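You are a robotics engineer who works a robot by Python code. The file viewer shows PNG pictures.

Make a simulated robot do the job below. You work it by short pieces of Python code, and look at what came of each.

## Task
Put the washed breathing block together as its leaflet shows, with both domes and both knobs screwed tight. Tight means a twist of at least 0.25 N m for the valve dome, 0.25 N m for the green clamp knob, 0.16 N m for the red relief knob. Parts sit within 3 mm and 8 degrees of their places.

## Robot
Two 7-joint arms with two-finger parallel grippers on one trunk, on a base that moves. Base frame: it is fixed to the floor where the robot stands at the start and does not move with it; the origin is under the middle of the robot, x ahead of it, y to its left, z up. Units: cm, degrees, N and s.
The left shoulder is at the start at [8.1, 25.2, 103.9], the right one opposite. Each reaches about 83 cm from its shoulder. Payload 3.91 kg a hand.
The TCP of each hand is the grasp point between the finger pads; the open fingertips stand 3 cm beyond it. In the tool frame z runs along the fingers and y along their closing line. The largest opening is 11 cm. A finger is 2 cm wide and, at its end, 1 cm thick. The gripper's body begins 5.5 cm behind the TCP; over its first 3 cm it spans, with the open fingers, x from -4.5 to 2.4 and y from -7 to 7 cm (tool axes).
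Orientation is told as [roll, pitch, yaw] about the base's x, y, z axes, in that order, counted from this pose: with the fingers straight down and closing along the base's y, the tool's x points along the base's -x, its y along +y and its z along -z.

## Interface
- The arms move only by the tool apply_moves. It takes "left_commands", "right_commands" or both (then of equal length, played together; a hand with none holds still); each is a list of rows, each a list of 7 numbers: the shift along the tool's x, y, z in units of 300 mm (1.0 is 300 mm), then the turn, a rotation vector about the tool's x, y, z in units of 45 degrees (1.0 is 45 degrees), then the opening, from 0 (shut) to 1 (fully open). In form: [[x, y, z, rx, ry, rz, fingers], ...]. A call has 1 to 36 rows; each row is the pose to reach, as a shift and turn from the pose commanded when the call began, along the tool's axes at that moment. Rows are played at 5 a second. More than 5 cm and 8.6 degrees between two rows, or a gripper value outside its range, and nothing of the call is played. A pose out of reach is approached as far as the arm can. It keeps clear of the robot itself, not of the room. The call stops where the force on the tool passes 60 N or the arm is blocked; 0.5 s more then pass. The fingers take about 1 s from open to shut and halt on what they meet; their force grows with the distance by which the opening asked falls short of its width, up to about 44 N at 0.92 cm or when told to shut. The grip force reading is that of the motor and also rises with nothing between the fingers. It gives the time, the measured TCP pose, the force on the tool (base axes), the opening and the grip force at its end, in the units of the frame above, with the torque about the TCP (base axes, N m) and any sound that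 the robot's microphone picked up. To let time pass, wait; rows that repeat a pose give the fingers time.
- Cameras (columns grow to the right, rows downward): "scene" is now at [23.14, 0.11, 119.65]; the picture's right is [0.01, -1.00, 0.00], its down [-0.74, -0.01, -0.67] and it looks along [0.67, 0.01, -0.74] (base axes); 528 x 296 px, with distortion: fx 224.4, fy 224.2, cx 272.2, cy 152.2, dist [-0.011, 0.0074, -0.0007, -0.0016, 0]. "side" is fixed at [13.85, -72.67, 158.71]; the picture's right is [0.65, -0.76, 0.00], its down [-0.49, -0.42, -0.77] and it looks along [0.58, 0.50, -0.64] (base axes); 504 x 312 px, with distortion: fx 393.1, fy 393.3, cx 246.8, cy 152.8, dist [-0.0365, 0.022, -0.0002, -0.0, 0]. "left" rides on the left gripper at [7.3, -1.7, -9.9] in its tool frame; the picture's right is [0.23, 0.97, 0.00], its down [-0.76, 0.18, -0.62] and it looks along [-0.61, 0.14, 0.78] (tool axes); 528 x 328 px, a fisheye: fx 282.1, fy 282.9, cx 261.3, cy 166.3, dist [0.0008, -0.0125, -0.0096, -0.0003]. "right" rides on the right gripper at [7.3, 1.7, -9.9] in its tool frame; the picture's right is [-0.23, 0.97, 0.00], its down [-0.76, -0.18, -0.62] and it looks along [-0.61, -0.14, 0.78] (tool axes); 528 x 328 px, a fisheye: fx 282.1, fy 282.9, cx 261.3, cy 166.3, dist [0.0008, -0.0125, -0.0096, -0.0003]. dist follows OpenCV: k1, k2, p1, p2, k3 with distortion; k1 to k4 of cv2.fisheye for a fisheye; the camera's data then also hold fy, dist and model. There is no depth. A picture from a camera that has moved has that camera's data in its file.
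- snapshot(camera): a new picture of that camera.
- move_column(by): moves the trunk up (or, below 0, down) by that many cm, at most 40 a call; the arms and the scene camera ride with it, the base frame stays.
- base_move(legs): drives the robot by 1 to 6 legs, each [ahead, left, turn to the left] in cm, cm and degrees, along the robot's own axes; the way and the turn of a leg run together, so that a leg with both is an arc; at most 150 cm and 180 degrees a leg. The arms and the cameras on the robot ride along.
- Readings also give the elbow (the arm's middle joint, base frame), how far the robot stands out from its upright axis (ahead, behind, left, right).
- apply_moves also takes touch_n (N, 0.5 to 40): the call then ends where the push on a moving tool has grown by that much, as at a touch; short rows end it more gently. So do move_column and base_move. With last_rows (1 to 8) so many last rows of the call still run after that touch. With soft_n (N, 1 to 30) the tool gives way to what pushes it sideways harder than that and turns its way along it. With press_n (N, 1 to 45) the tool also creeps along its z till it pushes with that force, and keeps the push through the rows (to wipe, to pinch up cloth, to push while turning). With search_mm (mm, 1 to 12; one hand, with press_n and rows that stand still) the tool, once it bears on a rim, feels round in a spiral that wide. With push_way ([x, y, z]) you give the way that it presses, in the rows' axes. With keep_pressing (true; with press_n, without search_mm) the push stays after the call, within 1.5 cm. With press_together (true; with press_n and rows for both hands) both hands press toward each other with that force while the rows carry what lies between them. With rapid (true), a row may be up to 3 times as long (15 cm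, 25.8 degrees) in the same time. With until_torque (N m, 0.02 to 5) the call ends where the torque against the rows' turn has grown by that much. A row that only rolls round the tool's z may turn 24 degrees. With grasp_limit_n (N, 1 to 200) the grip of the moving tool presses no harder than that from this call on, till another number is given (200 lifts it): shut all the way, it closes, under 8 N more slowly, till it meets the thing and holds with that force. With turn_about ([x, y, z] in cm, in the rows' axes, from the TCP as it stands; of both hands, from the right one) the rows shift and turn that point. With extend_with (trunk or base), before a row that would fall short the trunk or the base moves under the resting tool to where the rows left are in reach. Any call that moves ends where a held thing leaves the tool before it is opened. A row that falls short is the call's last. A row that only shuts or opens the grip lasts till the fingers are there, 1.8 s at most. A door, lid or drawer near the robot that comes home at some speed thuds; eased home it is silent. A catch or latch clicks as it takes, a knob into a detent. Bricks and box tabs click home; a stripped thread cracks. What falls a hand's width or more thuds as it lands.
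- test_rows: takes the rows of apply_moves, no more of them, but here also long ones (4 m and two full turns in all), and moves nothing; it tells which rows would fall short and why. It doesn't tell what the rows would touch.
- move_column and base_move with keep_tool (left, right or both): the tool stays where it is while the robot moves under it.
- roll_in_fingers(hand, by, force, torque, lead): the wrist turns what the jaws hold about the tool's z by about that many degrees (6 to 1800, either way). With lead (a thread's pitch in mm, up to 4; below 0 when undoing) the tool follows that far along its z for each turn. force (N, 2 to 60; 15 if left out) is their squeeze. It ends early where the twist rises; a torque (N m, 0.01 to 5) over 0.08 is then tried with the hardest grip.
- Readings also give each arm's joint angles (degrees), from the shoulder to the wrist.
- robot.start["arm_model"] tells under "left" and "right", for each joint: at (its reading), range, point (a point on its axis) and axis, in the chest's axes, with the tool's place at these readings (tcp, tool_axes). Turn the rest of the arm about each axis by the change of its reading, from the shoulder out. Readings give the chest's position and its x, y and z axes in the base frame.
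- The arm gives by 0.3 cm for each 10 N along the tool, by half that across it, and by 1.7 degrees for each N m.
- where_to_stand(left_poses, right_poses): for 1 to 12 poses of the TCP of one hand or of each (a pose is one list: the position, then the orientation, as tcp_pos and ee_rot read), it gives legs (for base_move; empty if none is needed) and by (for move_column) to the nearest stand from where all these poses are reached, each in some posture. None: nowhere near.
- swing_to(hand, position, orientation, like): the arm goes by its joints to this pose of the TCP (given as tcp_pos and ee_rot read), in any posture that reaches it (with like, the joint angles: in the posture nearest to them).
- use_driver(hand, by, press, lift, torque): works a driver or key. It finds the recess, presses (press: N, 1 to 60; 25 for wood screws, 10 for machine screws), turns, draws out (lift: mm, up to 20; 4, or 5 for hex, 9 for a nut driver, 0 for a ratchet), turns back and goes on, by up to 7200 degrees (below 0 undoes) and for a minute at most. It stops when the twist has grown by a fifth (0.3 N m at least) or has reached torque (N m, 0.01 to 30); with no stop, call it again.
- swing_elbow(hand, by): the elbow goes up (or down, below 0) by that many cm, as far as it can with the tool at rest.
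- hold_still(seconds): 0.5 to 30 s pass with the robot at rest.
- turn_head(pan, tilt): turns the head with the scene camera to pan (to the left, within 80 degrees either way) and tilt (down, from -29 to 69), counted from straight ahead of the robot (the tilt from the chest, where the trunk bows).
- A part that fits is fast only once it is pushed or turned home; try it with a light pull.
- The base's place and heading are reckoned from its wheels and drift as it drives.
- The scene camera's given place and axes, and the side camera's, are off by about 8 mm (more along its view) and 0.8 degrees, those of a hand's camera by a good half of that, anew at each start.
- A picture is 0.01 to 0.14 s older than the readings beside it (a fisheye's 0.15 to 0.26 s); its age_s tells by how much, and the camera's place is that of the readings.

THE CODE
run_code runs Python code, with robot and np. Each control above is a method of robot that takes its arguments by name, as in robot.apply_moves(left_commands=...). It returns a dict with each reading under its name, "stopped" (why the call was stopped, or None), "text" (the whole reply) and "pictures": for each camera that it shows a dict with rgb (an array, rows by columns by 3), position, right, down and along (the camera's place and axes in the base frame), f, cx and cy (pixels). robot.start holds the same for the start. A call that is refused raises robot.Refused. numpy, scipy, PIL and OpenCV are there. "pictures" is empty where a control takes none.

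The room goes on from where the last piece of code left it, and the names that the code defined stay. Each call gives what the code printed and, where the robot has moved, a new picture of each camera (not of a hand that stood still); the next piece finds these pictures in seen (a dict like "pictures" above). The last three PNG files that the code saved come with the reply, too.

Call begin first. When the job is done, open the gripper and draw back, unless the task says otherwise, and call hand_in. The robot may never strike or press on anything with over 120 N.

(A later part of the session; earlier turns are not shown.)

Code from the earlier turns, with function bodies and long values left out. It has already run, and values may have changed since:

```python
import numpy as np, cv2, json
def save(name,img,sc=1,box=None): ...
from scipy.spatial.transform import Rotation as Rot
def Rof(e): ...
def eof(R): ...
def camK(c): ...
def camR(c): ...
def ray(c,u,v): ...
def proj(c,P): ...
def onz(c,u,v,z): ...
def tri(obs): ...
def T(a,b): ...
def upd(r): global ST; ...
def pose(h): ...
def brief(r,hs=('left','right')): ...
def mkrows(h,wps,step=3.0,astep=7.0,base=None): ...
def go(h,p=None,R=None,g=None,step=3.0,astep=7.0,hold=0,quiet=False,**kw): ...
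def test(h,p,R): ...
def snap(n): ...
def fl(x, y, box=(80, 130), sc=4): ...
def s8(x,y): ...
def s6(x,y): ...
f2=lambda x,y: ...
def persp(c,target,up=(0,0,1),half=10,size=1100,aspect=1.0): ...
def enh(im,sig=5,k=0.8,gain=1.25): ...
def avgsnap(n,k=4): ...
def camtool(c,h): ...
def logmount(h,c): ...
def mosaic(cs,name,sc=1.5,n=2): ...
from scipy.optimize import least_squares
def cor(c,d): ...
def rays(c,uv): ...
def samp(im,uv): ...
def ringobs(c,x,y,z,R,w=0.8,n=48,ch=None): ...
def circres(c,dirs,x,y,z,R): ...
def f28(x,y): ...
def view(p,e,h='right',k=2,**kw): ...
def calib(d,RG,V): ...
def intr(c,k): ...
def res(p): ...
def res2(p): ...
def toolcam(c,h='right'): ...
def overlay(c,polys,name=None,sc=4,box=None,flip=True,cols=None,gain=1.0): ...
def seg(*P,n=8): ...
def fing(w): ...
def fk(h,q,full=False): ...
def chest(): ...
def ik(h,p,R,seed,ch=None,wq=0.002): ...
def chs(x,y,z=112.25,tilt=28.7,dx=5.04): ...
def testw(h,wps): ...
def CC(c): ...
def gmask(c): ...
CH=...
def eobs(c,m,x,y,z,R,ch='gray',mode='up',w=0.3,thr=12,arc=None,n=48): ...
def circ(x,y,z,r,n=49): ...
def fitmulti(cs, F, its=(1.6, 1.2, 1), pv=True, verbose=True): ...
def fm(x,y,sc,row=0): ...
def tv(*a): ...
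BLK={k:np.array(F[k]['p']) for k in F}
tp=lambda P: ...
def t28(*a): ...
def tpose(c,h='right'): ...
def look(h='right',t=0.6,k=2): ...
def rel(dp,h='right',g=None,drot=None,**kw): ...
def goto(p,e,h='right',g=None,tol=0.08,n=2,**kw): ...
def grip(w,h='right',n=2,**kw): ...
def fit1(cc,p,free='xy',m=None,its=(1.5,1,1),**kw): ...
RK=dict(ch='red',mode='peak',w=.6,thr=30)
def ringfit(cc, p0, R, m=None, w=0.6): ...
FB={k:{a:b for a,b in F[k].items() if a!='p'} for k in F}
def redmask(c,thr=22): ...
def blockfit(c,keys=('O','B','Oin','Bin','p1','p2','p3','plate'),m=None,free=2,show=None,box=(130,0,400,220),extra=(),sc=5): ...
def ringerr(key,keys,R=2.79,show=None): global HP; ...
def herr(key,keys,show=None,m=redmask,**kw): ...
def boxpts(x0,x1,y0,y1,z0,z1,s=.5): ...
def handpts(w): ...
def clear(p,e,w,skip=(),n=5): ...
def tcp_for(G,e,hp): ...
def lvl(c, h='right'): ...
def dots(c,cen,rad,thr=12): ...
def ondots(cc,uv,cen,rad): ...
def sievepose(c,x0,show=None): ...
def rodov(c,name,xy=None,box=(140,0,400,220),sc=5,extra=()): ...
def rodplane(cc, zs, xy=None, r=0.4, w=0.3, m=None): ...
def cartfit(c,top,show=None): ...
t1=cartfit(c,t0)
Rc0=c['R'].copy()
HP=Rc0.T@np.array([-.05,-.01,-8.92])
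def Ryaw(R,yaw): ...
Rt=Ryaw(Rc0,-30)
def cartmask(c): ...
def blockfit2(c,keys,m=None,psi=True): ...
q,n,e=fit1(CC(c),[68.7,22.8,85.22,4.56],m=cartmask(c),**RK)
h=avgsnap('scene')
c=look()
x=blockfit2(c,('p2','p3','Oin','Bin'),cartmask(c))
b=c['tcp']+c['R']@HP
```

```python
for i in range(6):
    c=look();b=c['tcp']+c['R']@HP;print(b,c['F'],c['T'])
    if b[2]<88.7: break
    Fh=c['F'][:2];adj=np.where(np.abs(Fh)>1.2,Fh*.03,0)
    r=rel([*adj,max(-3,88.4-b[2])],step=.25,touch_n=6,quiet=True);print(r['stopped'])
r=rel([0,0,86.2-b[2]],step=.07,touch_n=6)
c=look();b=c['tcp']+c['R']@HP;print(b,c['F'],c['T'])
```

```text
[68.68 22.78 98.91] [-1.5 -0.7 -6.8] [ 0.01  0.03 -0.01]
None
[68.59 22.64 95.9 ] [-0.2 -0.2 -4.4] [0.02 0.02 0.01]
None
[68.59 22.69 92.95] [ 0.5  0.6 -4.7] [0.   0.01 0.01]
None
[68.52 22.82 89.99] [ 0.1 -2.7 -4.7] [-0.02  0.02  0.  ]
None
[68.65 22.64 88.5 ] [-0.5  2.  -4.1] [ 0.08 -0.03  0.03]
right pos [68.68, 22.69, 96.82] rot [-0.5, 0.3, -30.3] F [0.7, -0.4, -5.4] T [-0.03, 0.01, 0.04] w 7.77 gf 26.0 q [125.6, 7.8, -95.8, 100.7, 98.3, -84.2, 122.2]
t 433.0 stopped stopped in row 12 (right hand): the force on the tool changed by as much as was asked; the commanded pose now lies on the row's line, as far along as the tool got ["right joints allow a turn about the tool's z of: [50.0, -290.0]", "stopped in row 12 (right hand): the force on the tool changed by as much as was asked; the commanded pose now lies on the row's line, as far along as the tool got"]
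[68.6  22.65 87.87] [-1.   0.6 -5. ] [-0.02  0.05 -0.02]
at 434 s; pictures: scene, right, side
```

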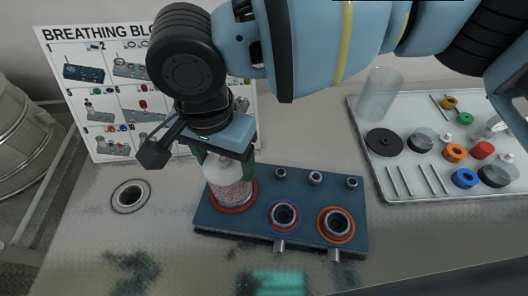

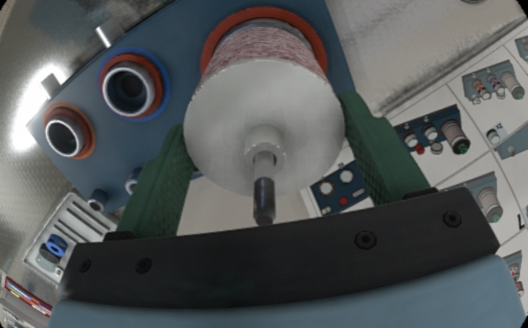

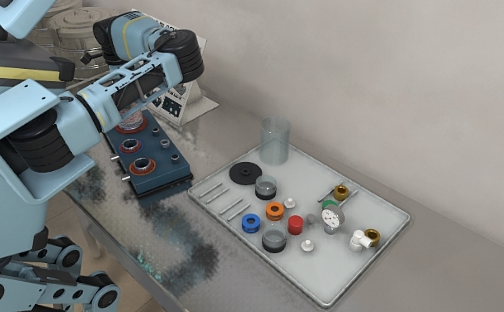

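```python
r=rel([0,0,-.17],step=.06,hold=2)
c=look();print(c['F'],(c['tcp']+c['R']@HP))
grip(9.4)
rel([0,0,9],step=1.5,quiet=True)
c=look();q,n,e=fit1(CC(c),[68.65,22.7,95.35,3.9],'xyz',m=gmask(c),mode='down',thr=15,w=.3,ch='G');print(q,n,e)
go('right',[76,0,106],[0,0,0],quiet=True)
c=goto([80,-15,101],[0,-10,0],g=1.0)
overlay(CC(c),[circ(89.8,-19,80.5,4.6),circ(89.8,-19,93,4.6)],'a.png',4,(90,0,440,220))
```

```text
right pos [68.72, 22.68, 96.81] rot [-0.4, 0.4, -30.3] F [-3.3, 0.7, 0.4] T [0.0, 0.01, -0.01] w 7.77 gf 26.2 q [125.5, 7.9, -95.8, 100.5, 98.3, -84.2, 122.0]
t 434.7 stopped None ["right joints allow a turn about the tool's z of: [50.0, -290.0]"]
[-2.7  0.3  0.7] [68.62 22.64 87.84]
right pos [68.73, 22.68, 96.84] rot [-0.4, 0.4, -30.3] F [-0.3, 0.4, 0.0] T [0.01, -0.01, -0.02] w 9.39 gf 0.1 q [125.5, 7.9, -95.8, 100.6, 98.3, -84.2, 122.2]
t 436.9 stopped None ["right joints allow a turn about the tool's z of: [50.0, -290.0]"]
[68.55 22.67 95.44  3.9 ] 48 0.29
at [ 79.9  -14.98 101.  ] [  0.19 -10.08  -0.19] F [ 0.3 -0.1 -0.1] w 10.96 q [122.2, 61.0, -87.3, 104.3, 87.7, -89.4, 43.7]
at 446 s; pictures: scene, right, side, a.png
```

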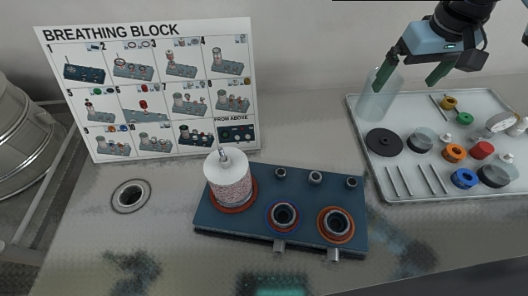

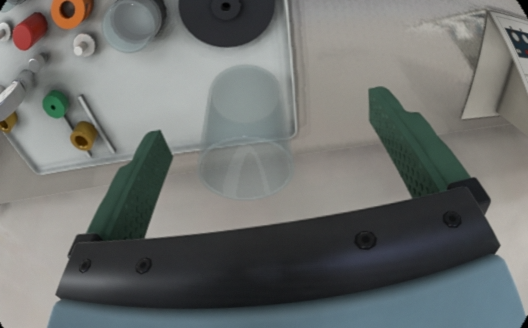

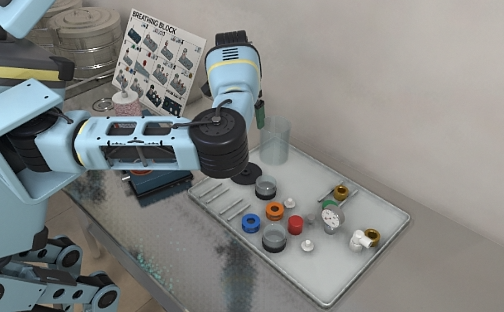

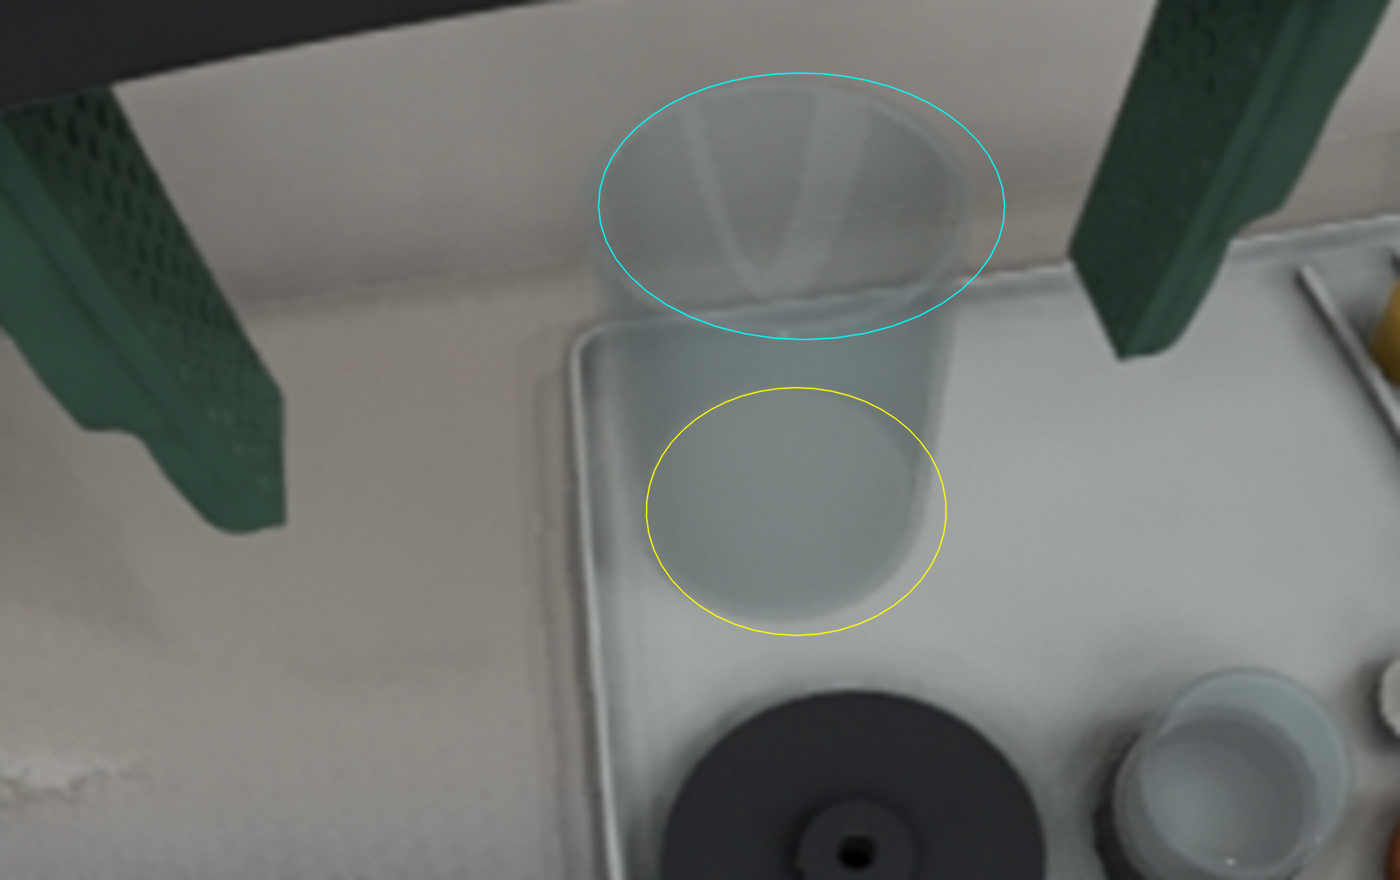

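```python
TV=[avgsnap('right',6)];TV[0]['h']='right'
for p,e in [([88,-18,100],[0,0,0]),([86,-16,99.5],[0,0,-50])]:
    print(test('right',p,e));goto(p,e,n=0);TV.append(look(k=6))
CH['teal']=lambda im:cv2.GaussianBlur(((im[...,1]+im[...,2])/2-im[...,0])*3-im.mean(2)*.5,(0,0),.8)
def tealim(c):
    t=CH['teal'](c['rgb'].astype(float));lo,hi=np.percentile(t[20:190,180:340],[1,99]);o=dict(c);o['rgb']=np.repeat(np.clip((t-lo)/(hi-lo)*255,0,255).astype(np.uint8)[...,None],3,2);return o
pl=[circ(89.9,-18.4,80.5,4.35),circ(89.9,-18.4,92.9,4.35)]
save('a.png',np.hstack([overlay(tealim(CC(c)),pl,None,3,(170,0,360,220)) for c in TV]))
save('b.png',np.hstack([overlay(CC(c),[],None,3,(170,0,360,220)) for c in TV]))
```

```text
every row is in reach
at [ 88.3  -18.24 100.06] [-0.09  0.1   0.33] F [-0.3 -0.6  0.3] w 10.96 q [122.7, 45.7, -91.5, 69.8, 93.0, -94.4, 23.9]
every row is in reach
at [ 85.94 -15.78  99.36] [ -0.19  -0.09 -50.03] F [ 0.3 -0.7 -0.1] w 10.96 q [123.7, 48.1, -93.5, 79.5, 94.2, -92.8, 81.5]
at 451 s; pictures: scene, right, side, a.png, b.png
```

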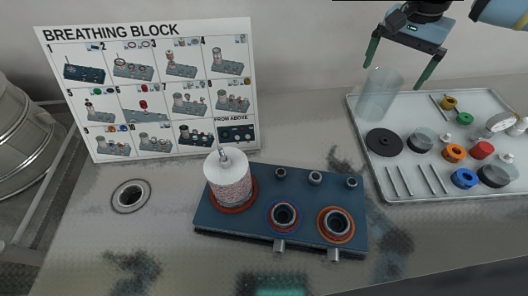

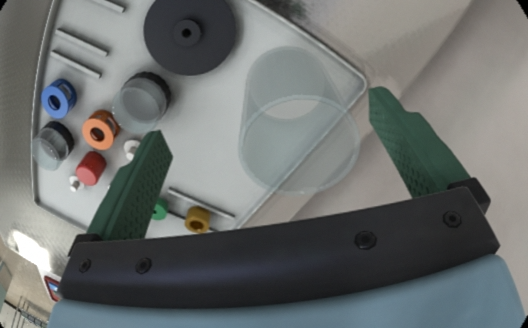

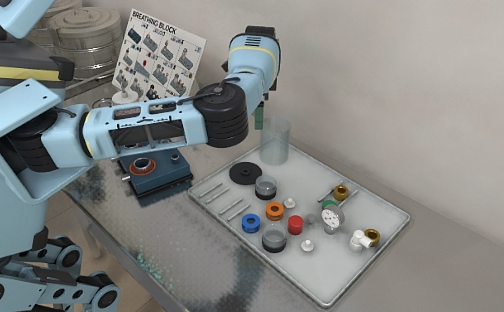

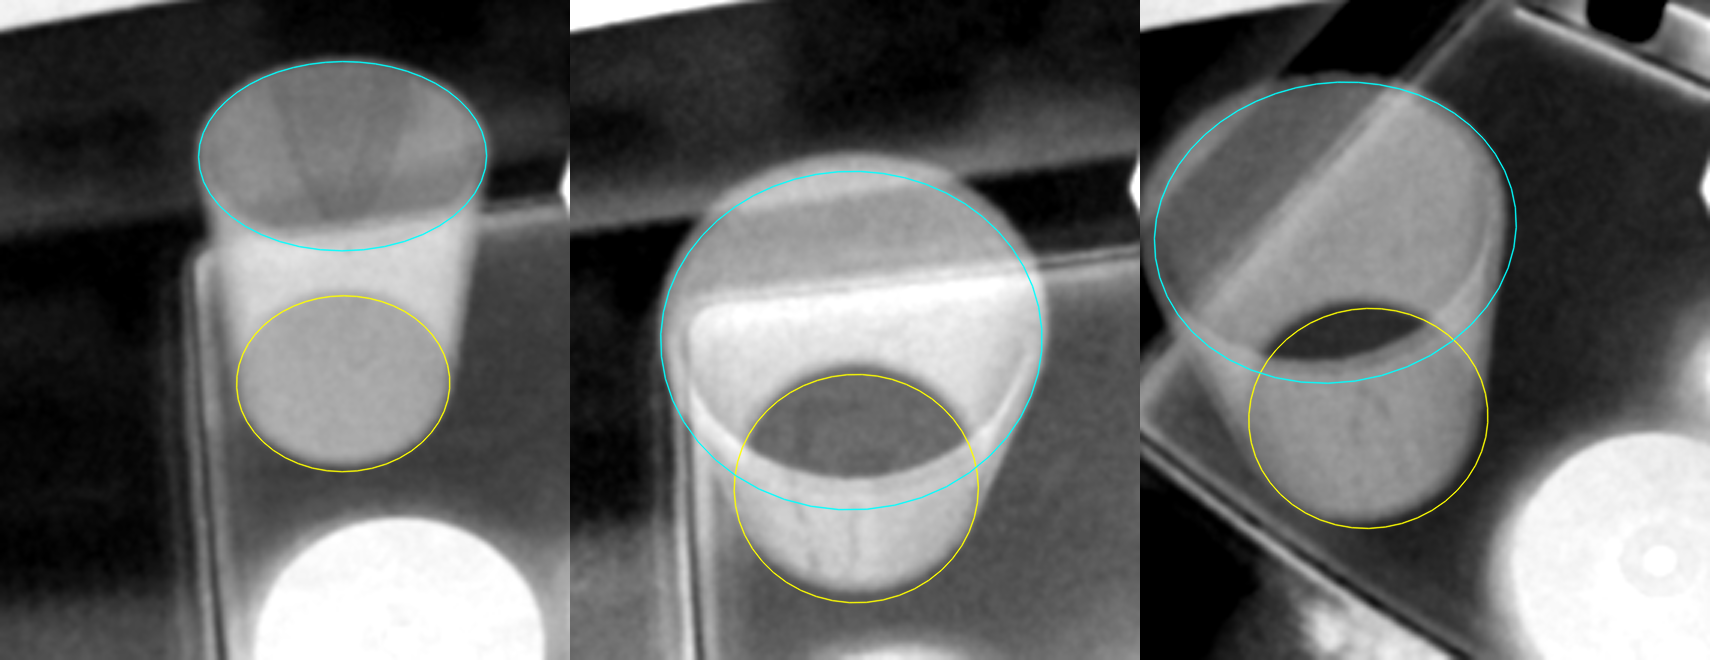

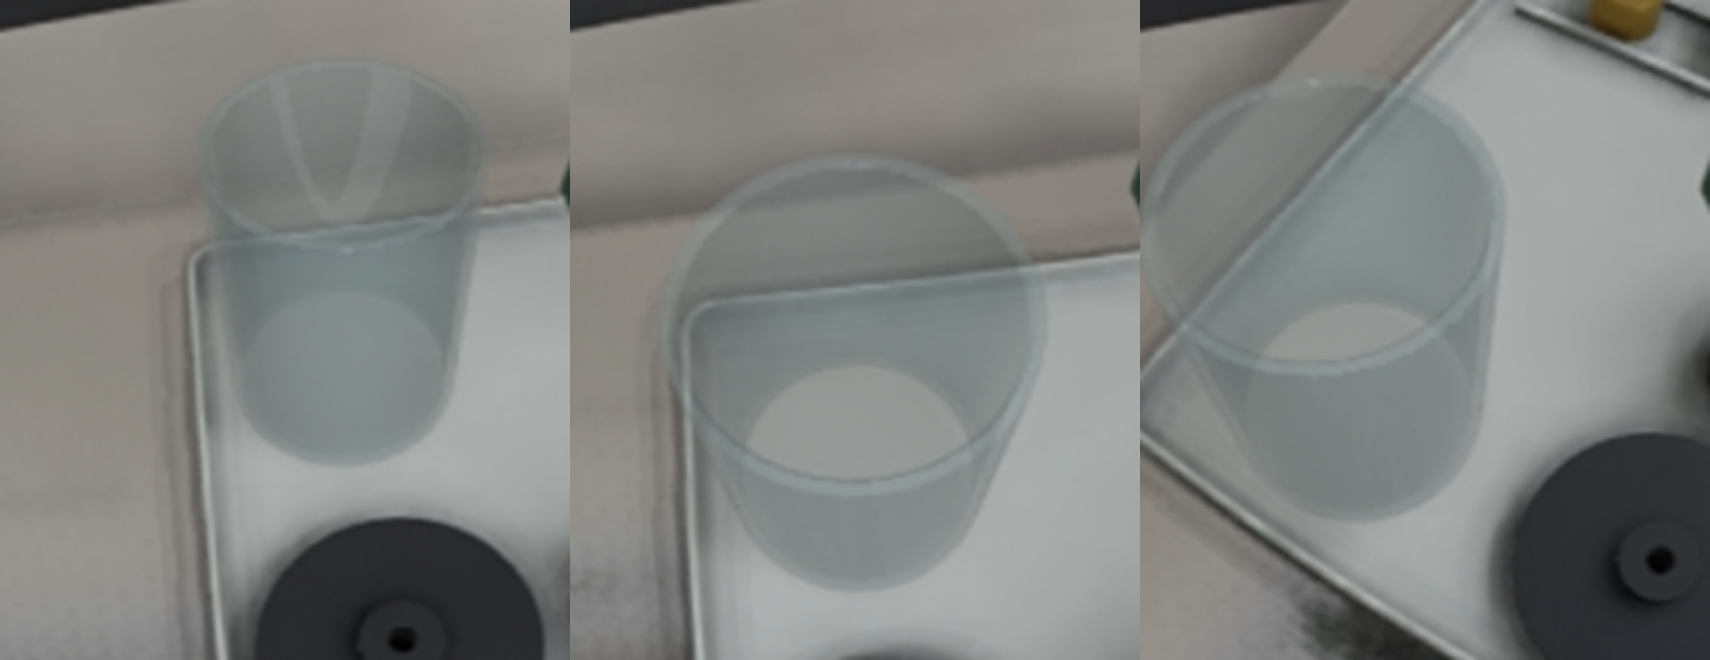

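```python
FU={'top':dict(p=[90.45,-18.4,92.7,4.3],ch='gray',mode='peak',w=.35,thr=2.5),
'topo':dict(p=[90.45,-18.4,92.7,4.42],ch='teal',mode='down',w=.3,thr=6,arc=(105,180)),
'bot':dict(p=[90.45,-18.4,80.5,4.42],ch='teal',mode='down',w=.35,thr=8,arc=(0,65),fix='z'),
'boti':dict(p=[90.45,-18.4,80.5,4.17],ch='teal',mode='up',w=.35,thr=8,arc=(120,180),fix='z'),
'lidhole':dict(p=[78.35,-17.6,81.91,.43],mode='up',w=.25,thr=4),'lid':dict(p=[78.35,-17.6,81.34,4.8],mode='up',w=.5,thr=40,arc=(60,180))}
cs=fitmulti(TV,FU)
pl=[circ(*FU[k]['p']) for k in FU]
save('b.png',np.hstack([overlay(c,pl,None,3,(170,0,360,220)) for c in cs]))
```

```text
top [ 90.41 -18.59  92.55   4.36] [(0, 20, 0.5), (1, 21, 1.3), (2, 19, 0.3)]
topo [ 90.5  -18.58  92.62   4.54] [(0, 20, 0.1), (1, 20, 0.3), (2, 20, 0.3)]
bot [ 90.4  -18.57  80.5    4.46] [(0, 17, 0.2), (1, 17, 0.4), (2, 18, 0.4)]
boti [ 90.46 -18.61  80.5    4.16] [(0, 13, 0.3), (1, 16, 0.2), (2, 16, 0.3)]
lidhole [ 78.42 -17.49  81.75   0.45] [(0, 45, 0.2), (2, 48, 0.1)]
lid [ 78.43 -17.48  81.15   4.83] [(0, 23, 0.1), (2, 21, 0.4)]
at 451 s; pictures: b.png
```

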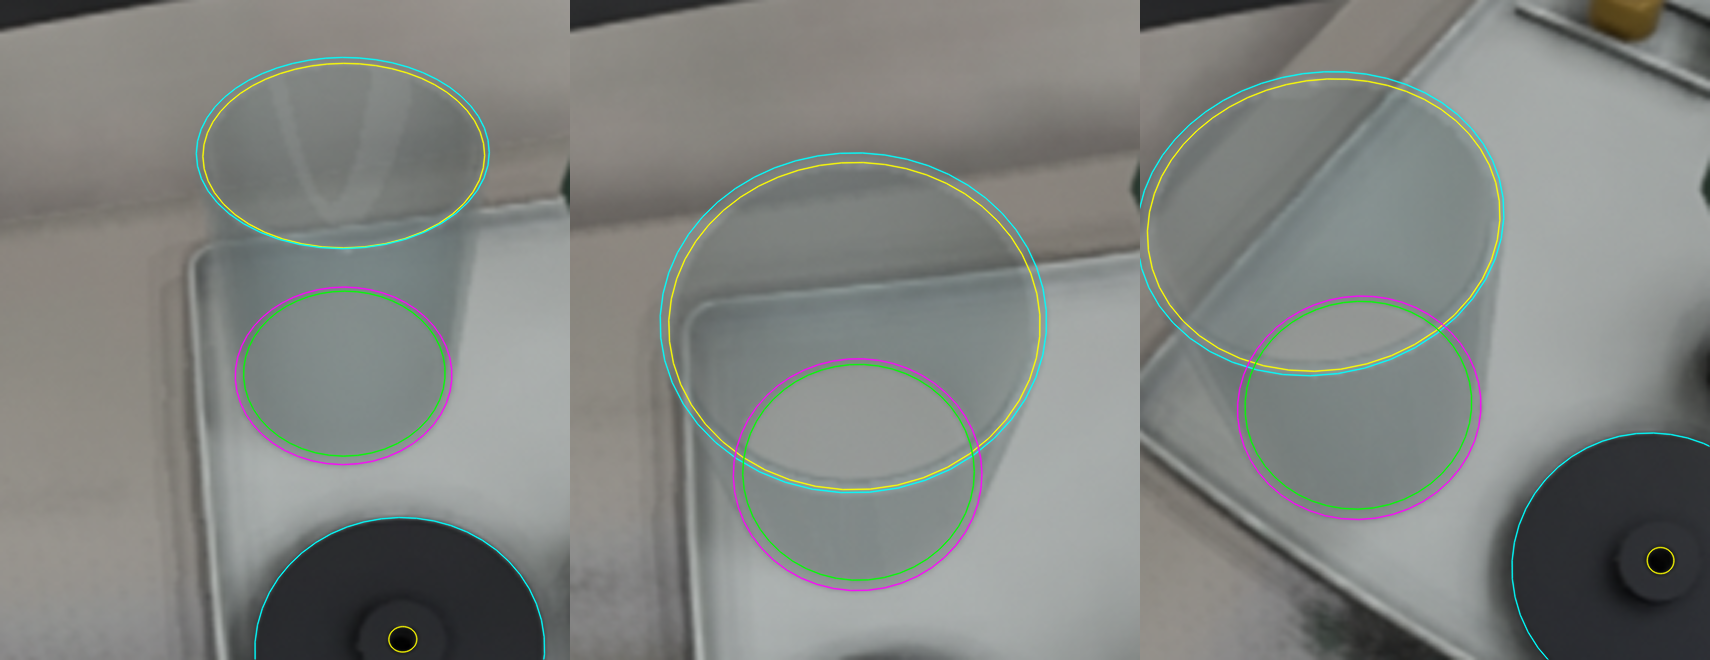

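```python
E1=[0,0,-30]
goto([90.43,-18.59,97],E1,n=0)
c=goto([90.43,-18.59,92.5],E1,step=.7,touch_n=3);c=look(k=6)
def tubefit(c,top,show=None):
    cc=lvl(c);m=gmask(c)
    q,n,e=fit1(cc,[*top,4.36],'xyz',m=m,ch='gray',mode='peak',w=.3,thr=2.5)
    qb,nb,eb=fit1(cc,[q[0],q[1],q[2]-12.05,4.46],m=m,ch='teal',mode='down',w=.3,thr=8,arc=(0,60))
    print('top',q,n,e,'bottom',qb,nb,eb)
    if show: overlay(cc,[circ(*q),circ(*qb)],show,5,(120,0,410,230))
    return q[:3],qb[:3]
t,b=tubefit(c,[0,0,0],'a.png');print(t+c['tcp'],b+c['tcp'])
assert np.hypot(*t[:2])<.3
r=grip(0,grasp_limit_n=12)
r=rel([0,0,2],step=.5)
c=look(k=6);print(c['F'],eof(c['R']));t,b=tubefit(c,t,'a.png')
```

```text
at [ 90.32 -18.44  96.83] [  0.22  -0.14 -30.01] F [ 0.3 -0.3  0. ] w 10.96 q [120.0, 42.6, -92.6, 63.4, 92.4, -90.6, 51.0]
at [ 90.51 -18.58  92.48] [ -0.02   0.25 -29.6 ] F [-0.7 -0.9 -0.2] w 10.96 q [115.3, 41.7, -92.4, 61.6, 91.0, -86.9, 49.6]
top [-0.24  0.04  0.21  4.36] 16 0.99 bottom [ -0.21  -0.02 -11.84   4.46] 13 0.62
[ 90.27 -18.54  92.7 ] [ 90.3  -18.6   80.65]
right pos [90.6, -18.62, 92.55] rot [0.0, 0.2, -29.6] F [0.5, -0.2, -0.5] T [-0.02, 0.06, 0.0] w 8.95 gf 13.5 q [115.3, 41.7, -92.4, 61.6, 90.9, -86.9, 49.6]
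t 461.5 stopped None ["right joints allow a turn about the tool's z of: [120.0, -220.0]"]
right pos [90.59, -18.56, 94.41] rot [0.0, 0.2, -29.6] F [-0.3, 0.1, -1.8] T [0.0, 0.0, 0.03] w 8.95 gf 12.8 q [116.9, 42.0, -91.6, 61.8, 91.1, -89.1, 49.6]
t 462.7 stopped None ["right joints allow a turn about the tool's z of: [120.0, -220.0]"]
[ 0.  -0.1 -2.4] [ -0.01   0.28 -29.6 ]
top [-0.16  0.09  0.14  4.36] 11 0.35 bottom [ -0.16   0.11 -11.91   4.46] 16 0.37
at 463 s; pictures: scene, right, side, a.png
```

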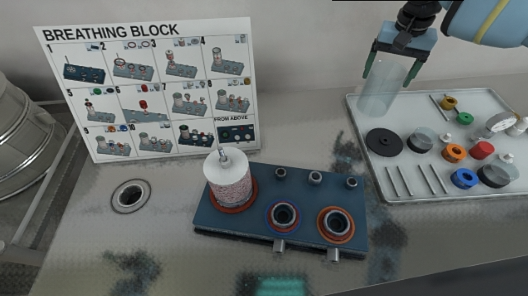

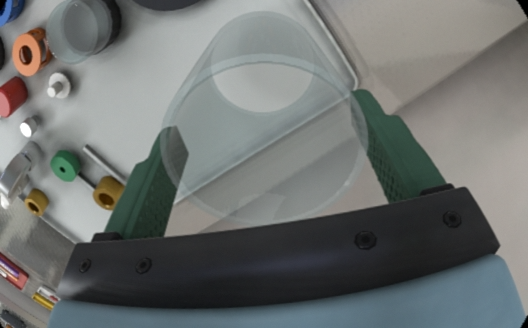

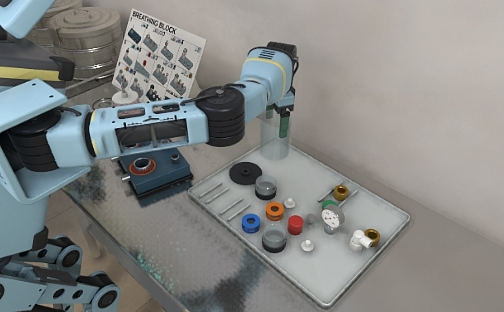

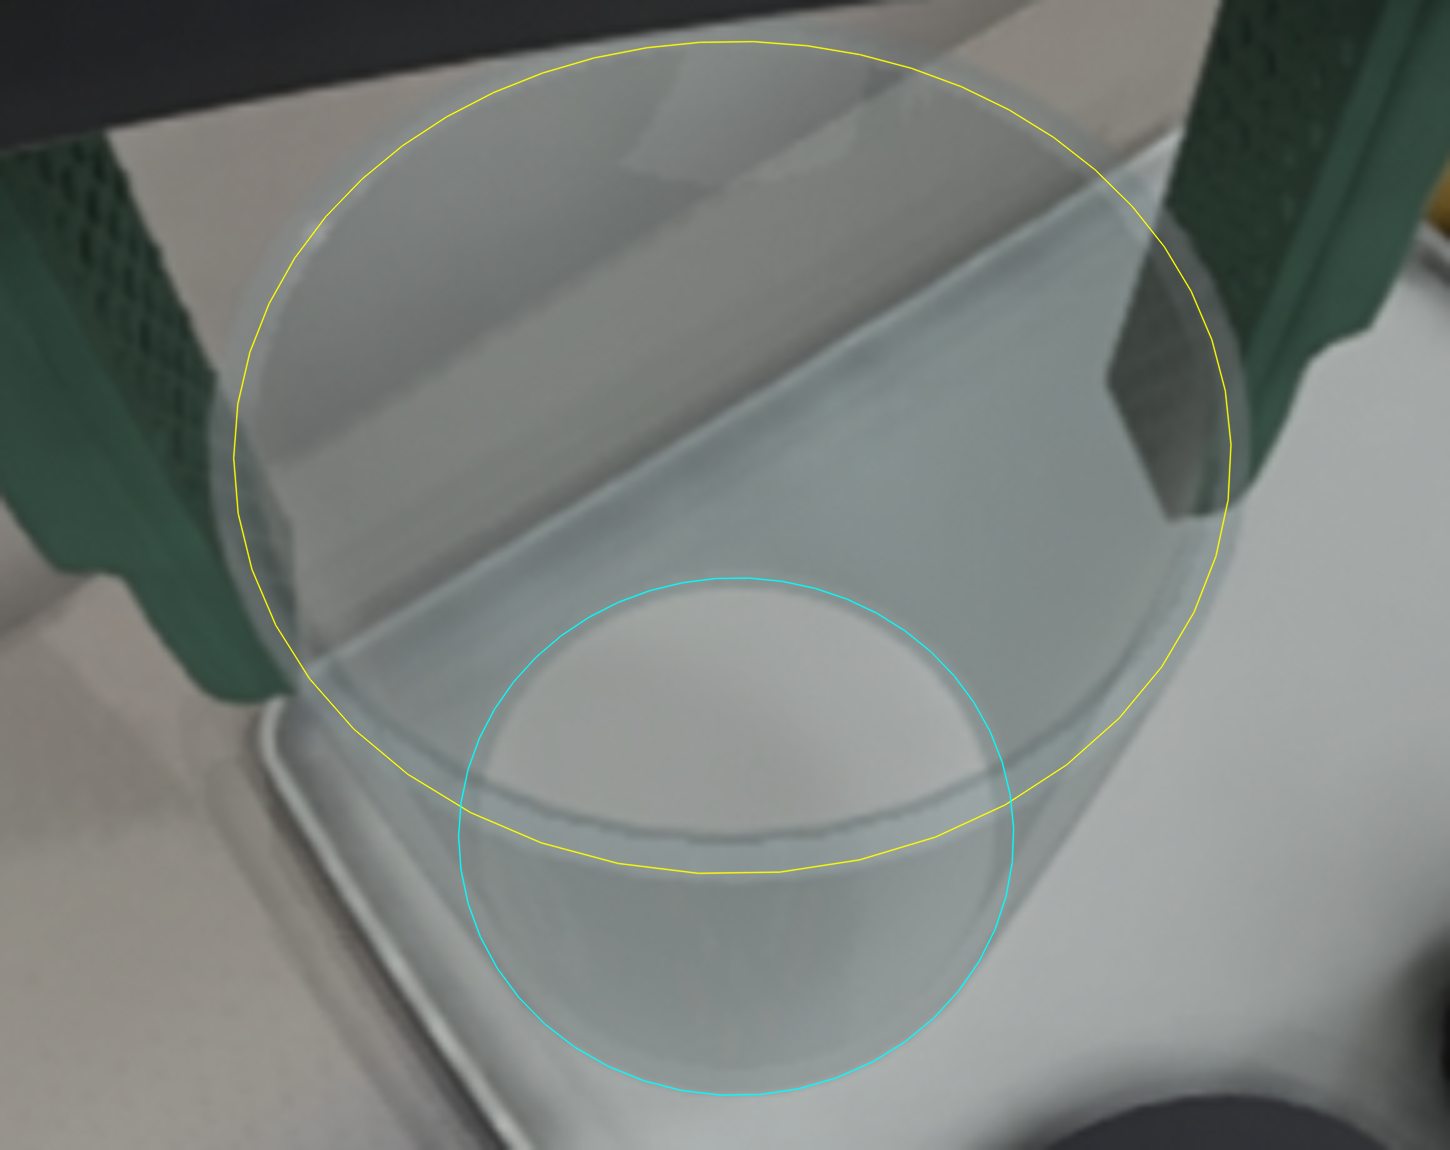

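```python
Rt=c['R'].copy();HP=Rt.T@np.array([-.14,.09,-11.93])
t_=testw('right',[([86,-16,106],Rt),([72,3,113.5],Rt),([68.7,22.6,113.5],Rt),([68.7,22.6,97],Rt)]);print(t_)
assert 'every' in t_
rel([0,0,5],step=1.5,quiet=True)
go('right',[86,-16,106],Rt,step=2,quiet=True);go('right',[72,3,113.5],Rt,step=2,quiet=True)
c=goto(np.r_[68.63,22.68,101.6]-Rt@HP,Rt,step=2,n=0)
c=goto(np.r_[68.63,22.68,96.3]-Rt@HP,Rt,step=.5,touch_n=3)
c=look(k=4);b=c['tcp']+c['R']@HP
q,n,e=fit1(CC(c),[68.6,22.67,95.44,3.9],m=gmask(c),mode='down',thr=10,w=.25,ch='G');print(q,n,e,b,q[:2]-b[:2])
x=blockfit2(c,('p2','p3','Oin','Bin'));print(BLK['plate'][:2]+x[:2]-b[:2])
overlay(CC(c),[circ(*q),circ(*b,4.46),circ(*b,4.18)],'a.png',6,(150,0,380,160))
```

```text
every row is in reach
at [ 68.57  22.67 113.91] [  0.05   0.3  -29.59] F [-0.7  0.4 -1.6] w 8.95 q [140.2, 7.2, -83.7, 91.1, 114.0, -98.1, 116.7]
at [ 68.82  22.64 108.19] [  0.16   0.3  -29.54] F [ 0.3 -0.3 -0.9] w 8.95 q [135.1, 8.0, -87.7, 95.9, 109.0, -92.7, 118.5]
[68.59 22.68 95.44  3.9 ] 42 0.37 [68.69 22.76 96.26] [-0.11 -0.08]
block [-0.04, 0.186, 0.23] [('p2', 26), ('p3', 48), ('Oin', 48), ('Bin', 48)] 0.32
[-0.12  0.02]
at 478 s; pictures: scene, right, side, a.png
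```

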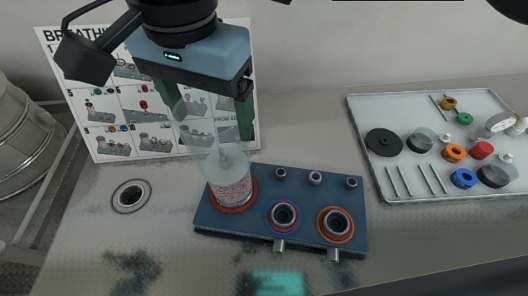

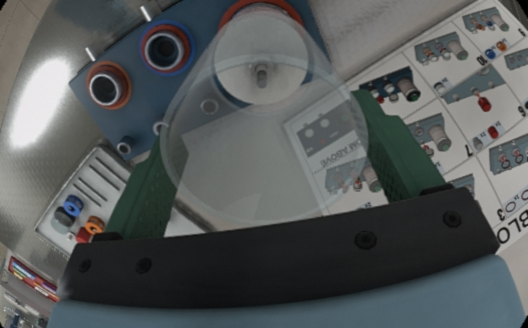

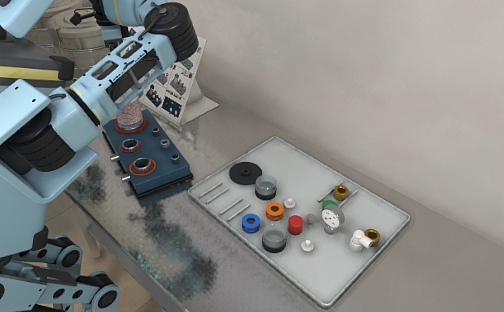

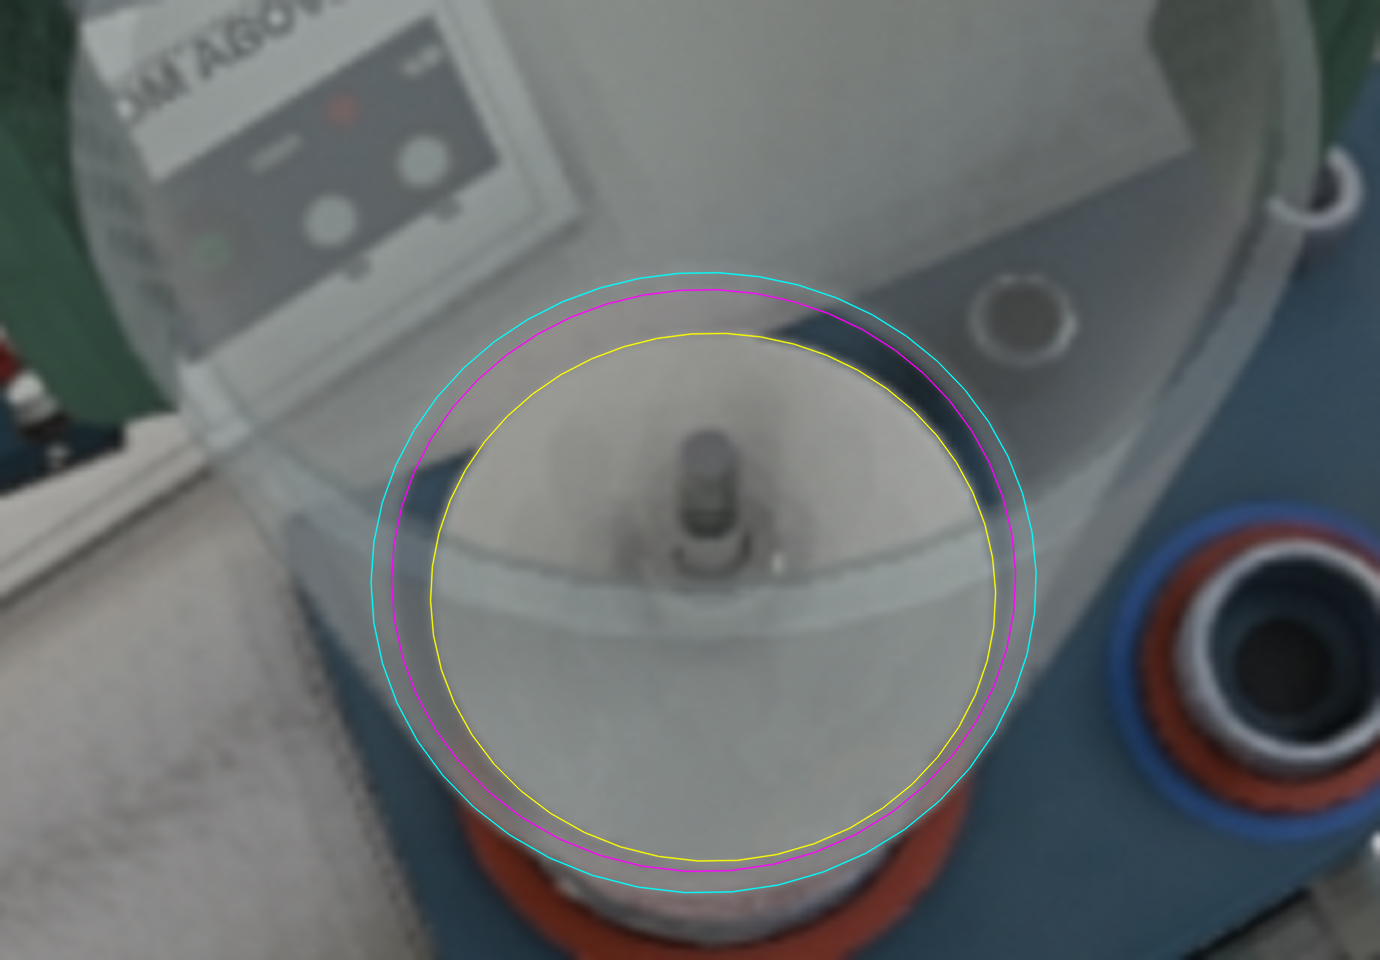

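```python
def axerr():
    c=look(k=3);b=c['tcp']+c['R']@HP;x=blockfit2(c,('p1','p2','p3','Oin','Bin'));err=BLK['plate'][:2]+x[:2]-b[:2];print('b',b,'err',err,'F',c['F'],c['T'],eof(c['R']));return c,b,err
r=rel([-.08,-.03,-1.5],step=.1,touch_n=2.5,quiet=True);print(r['stopped'])
c,b,err=axerr()
if b[2]<95.1:
    r=rel([*(err*.6),87.2-b[2]],step=.3,touch_n=4,quiet=True);print(r['stopped'])
    c,b,err=axerr()
    overlay(CC(c),[circ(*b,4.46),circ(*b,4.18)],'a.png',6,(150,0,380,160))
```

```text
None
block [0.046, 0.273, 0.315] [('p1', 48), ('p2', 15), ('p3', 48), ('Oin', 48), ('Bin', 48)] 0.34
b [68.76 22.64 94.71] err [-0.09  0.22] F [ 0.1 -0.6 -1.3] [-0.03  0.    0.01] [  0.15   0.29 -29.52]
None
block [0.022, 0.147, 0.349] [('p1', 46), ('p3', 48), ('Oin', 48), ('Bin', 48)] 0.44
b [68.69 22.8  87.32] err [-0.06 -0.06] F [-0.5  0.1 -1.5] [-0.03  0.01 -0.02] [  0.04   0.28 -29.55]
at 488 s; pictures: scene, right, side, a.png
```

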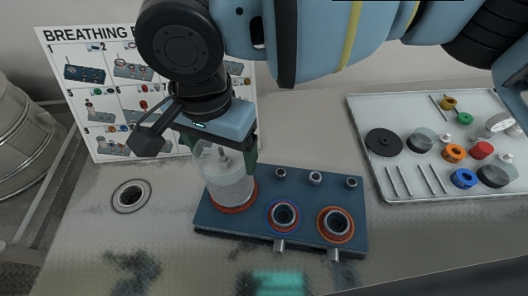

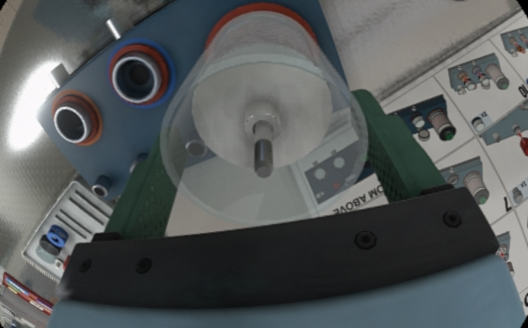

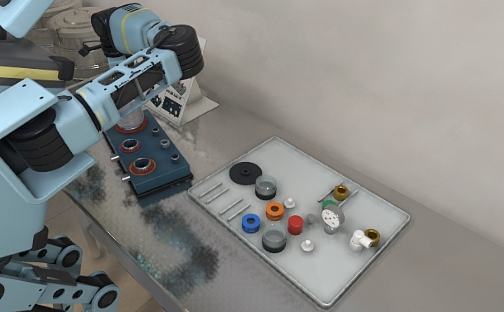

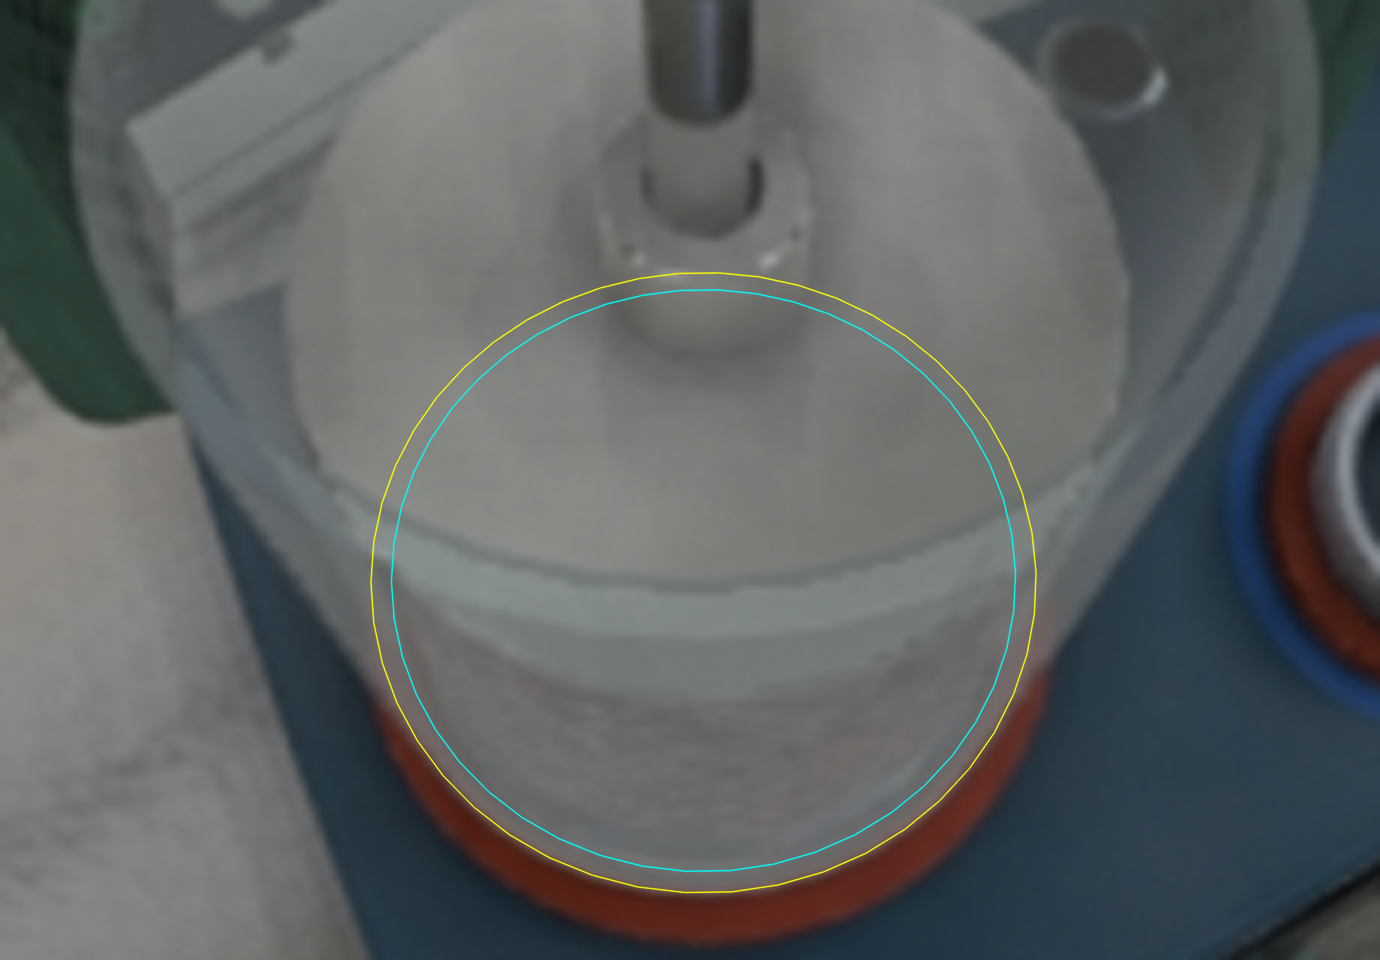

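```python
r=rel([-.04,-.04,84.9-b[2]],step=.08,touch_n=5)
c,b,err=axerr()
overlay(CC(c),[circ(*b,4.46),circ(*b,4.18)],'a.png',6,(150,0,380,160))
```

```text
right pos [68.85, 22.68, 97.25] rot [0.2, 0.3, -29.5] F [0.2, 0.0, 0.0] T [-0.02, 0.04, -0.01] w 8.95 gf 13.0 q [125.6, 8.2, -96.0, 100.8, 98.4, -83.6, 121.4]
t 494.4 stopped stopped in row 29 (right hand): the force on the tool changed by as much as was asked; the commanded pose now lies on the row's line, as far along as the tool got ["right joints allow a turn about the tool's z of: [50.0, -290.0]", "stopped in row 29 (right hand): the force on the tool changed by as much as was asked; the commanded pose now lies on the row's line, as far along as the tool got"]
block [0.017, 0.059, 0.193] [('p1', 31), ('p3', 48), ('Oin', 48), ('Bin', 48)] 0.53
b [68.66 22.72 85.37] err [-0.03 -0.07] F [0.3 0.6 0.1] [-0.03  0.02  0.  ] [  0.11   0.26 -29.58]
at 495 s; pictures: scene, right, side, a.png
```

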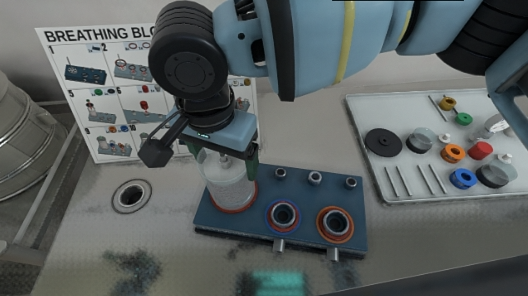

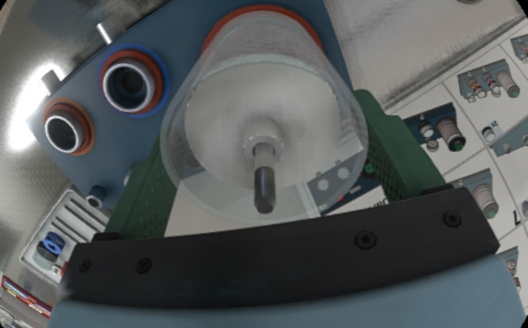

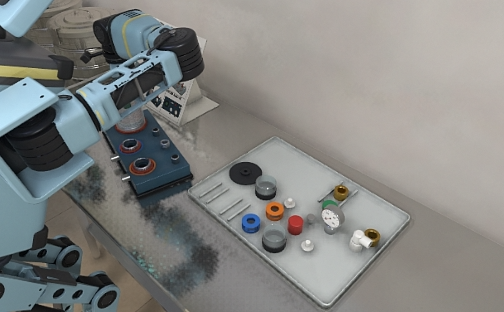

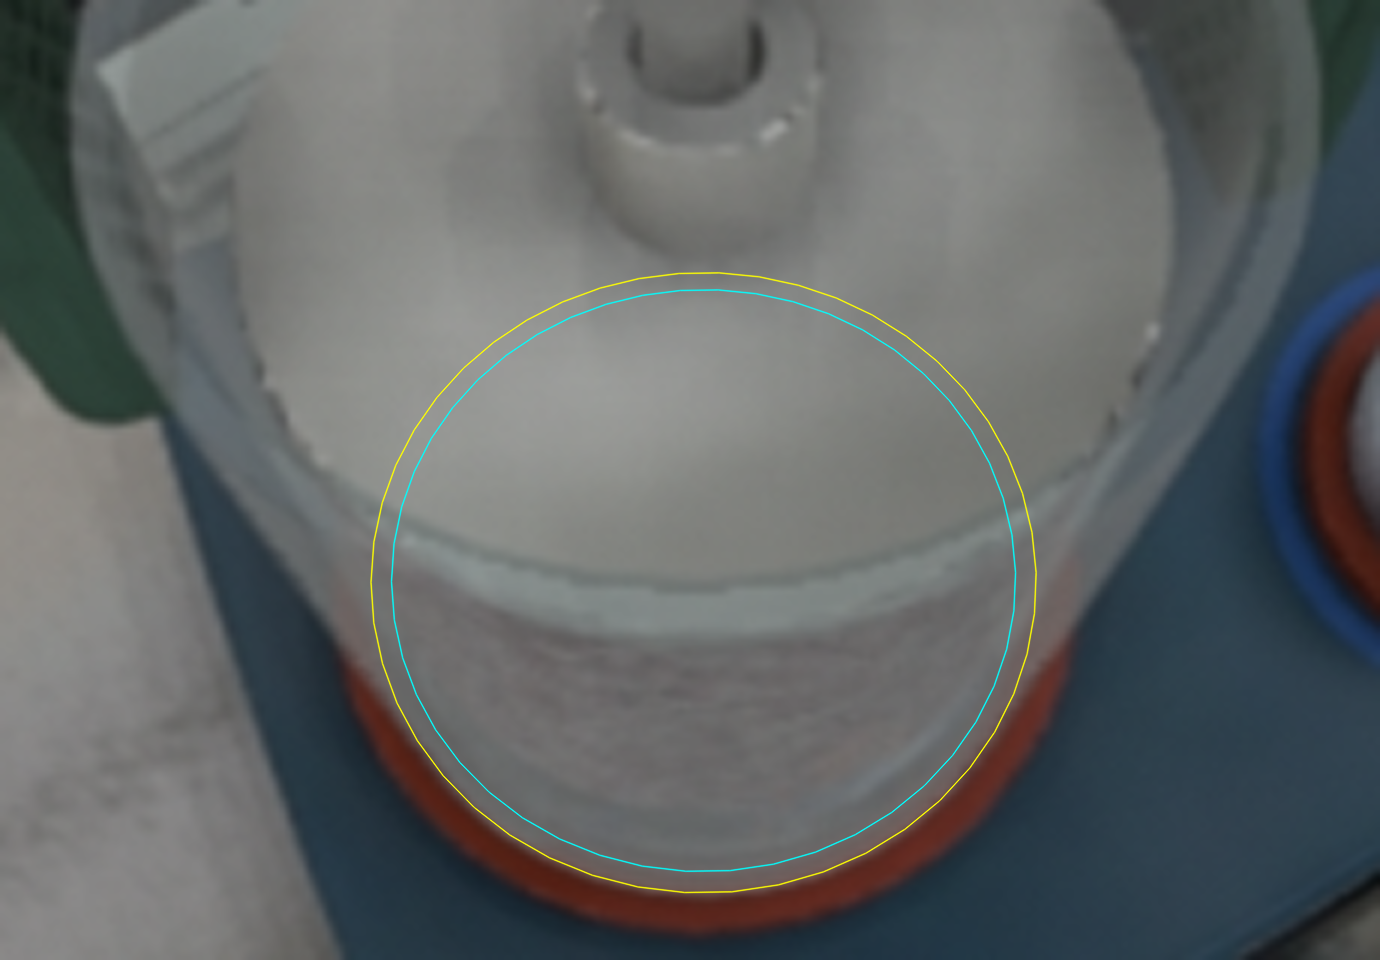

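```python
grip(10.6)
rel([0,0,8],step=1.5,quiet=True)
go('right',[74,2,104],[0,0,-10],quiet=True)
V=[]
view([80,-12,90],[0,-35,-70]);view([78,-17,90],[0,0,-20]);view([79,-18,88.5],[0,0,70])
FL={'hole':dict(p=[78.42,-17.5,81.8,.45],mode='up',w=.2,thr=3),'lid':dict(p=[78.42,-17.5,81.2,4.8],mode='up',w=.4,thr=30,arc=(110,180)),'lidb':dict(p=[78.42,-17.5,80.7,4.8],mode='up',w=.4,thr=20,arc=(0,60))}
cs=fitmulti(V,FL)
x,y,z,_=FL['hole']['p'];pl=[circ(*FL[k]['p']) for k in FL]+[circ(x,y,z,1.25)]
overlay(cs[0],pl,'a.png',6,(140,0,380,150),gain=2.2);overlay(cs[2],pl,'b.png',5,(140,0,380,200),gain=2.2)
```

```text
right pos [68.85, 22.69, 97.24] rot [0.2, 0.4, -29.5] F [-0.4, -0.1, 0.8] T [0.02, -0.01, -0.02] w 10.55 gf 0.0 q [125.6, 8.2, -96.0, 100.7, 98.4, -83.6, 121.3]
t 495.8 stopped None ["right joints allow a turn about the tool's z of: [50.0, -290.0]"]
0 [80.45, -12.14, 90.39] [0.2, -35.0, -70.2] [116.2, 42.4, -106.1, 104.1, 61.0, -98.9, 134.0] None []
1 [77.84, -17.1, 89.95] [0.2, 0.0, -20.0] [117.5, 60.9, -101.3, 100.3, 88.9, -79.8, 59.7] None []
2 [78.94, -17.83, 88.21] [0.4, 0.2, 69.8] [113.2, 59.3, -99.9, 95.7, 87.7, -78.5, -33.0] None []
hole [ 78.38 -17.45  81.88   0.46] [(0, 48, 0.2), (1, 48, 0.1), (2, 48, 0.2)]
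lid [ 78.38 -17.42  81.37   4.78] [(0, 13, 0.1), (1, 19, 0.1), (2, 18, 0.2)]
lidb [ 78.47 -17.46  80.56   4.8 ] [(0, 13, 1.9), (1, 16, 0.3), (2, 16, 0.7)]
at 510 s; pictures: scene, right, side, a.png, b.png
```

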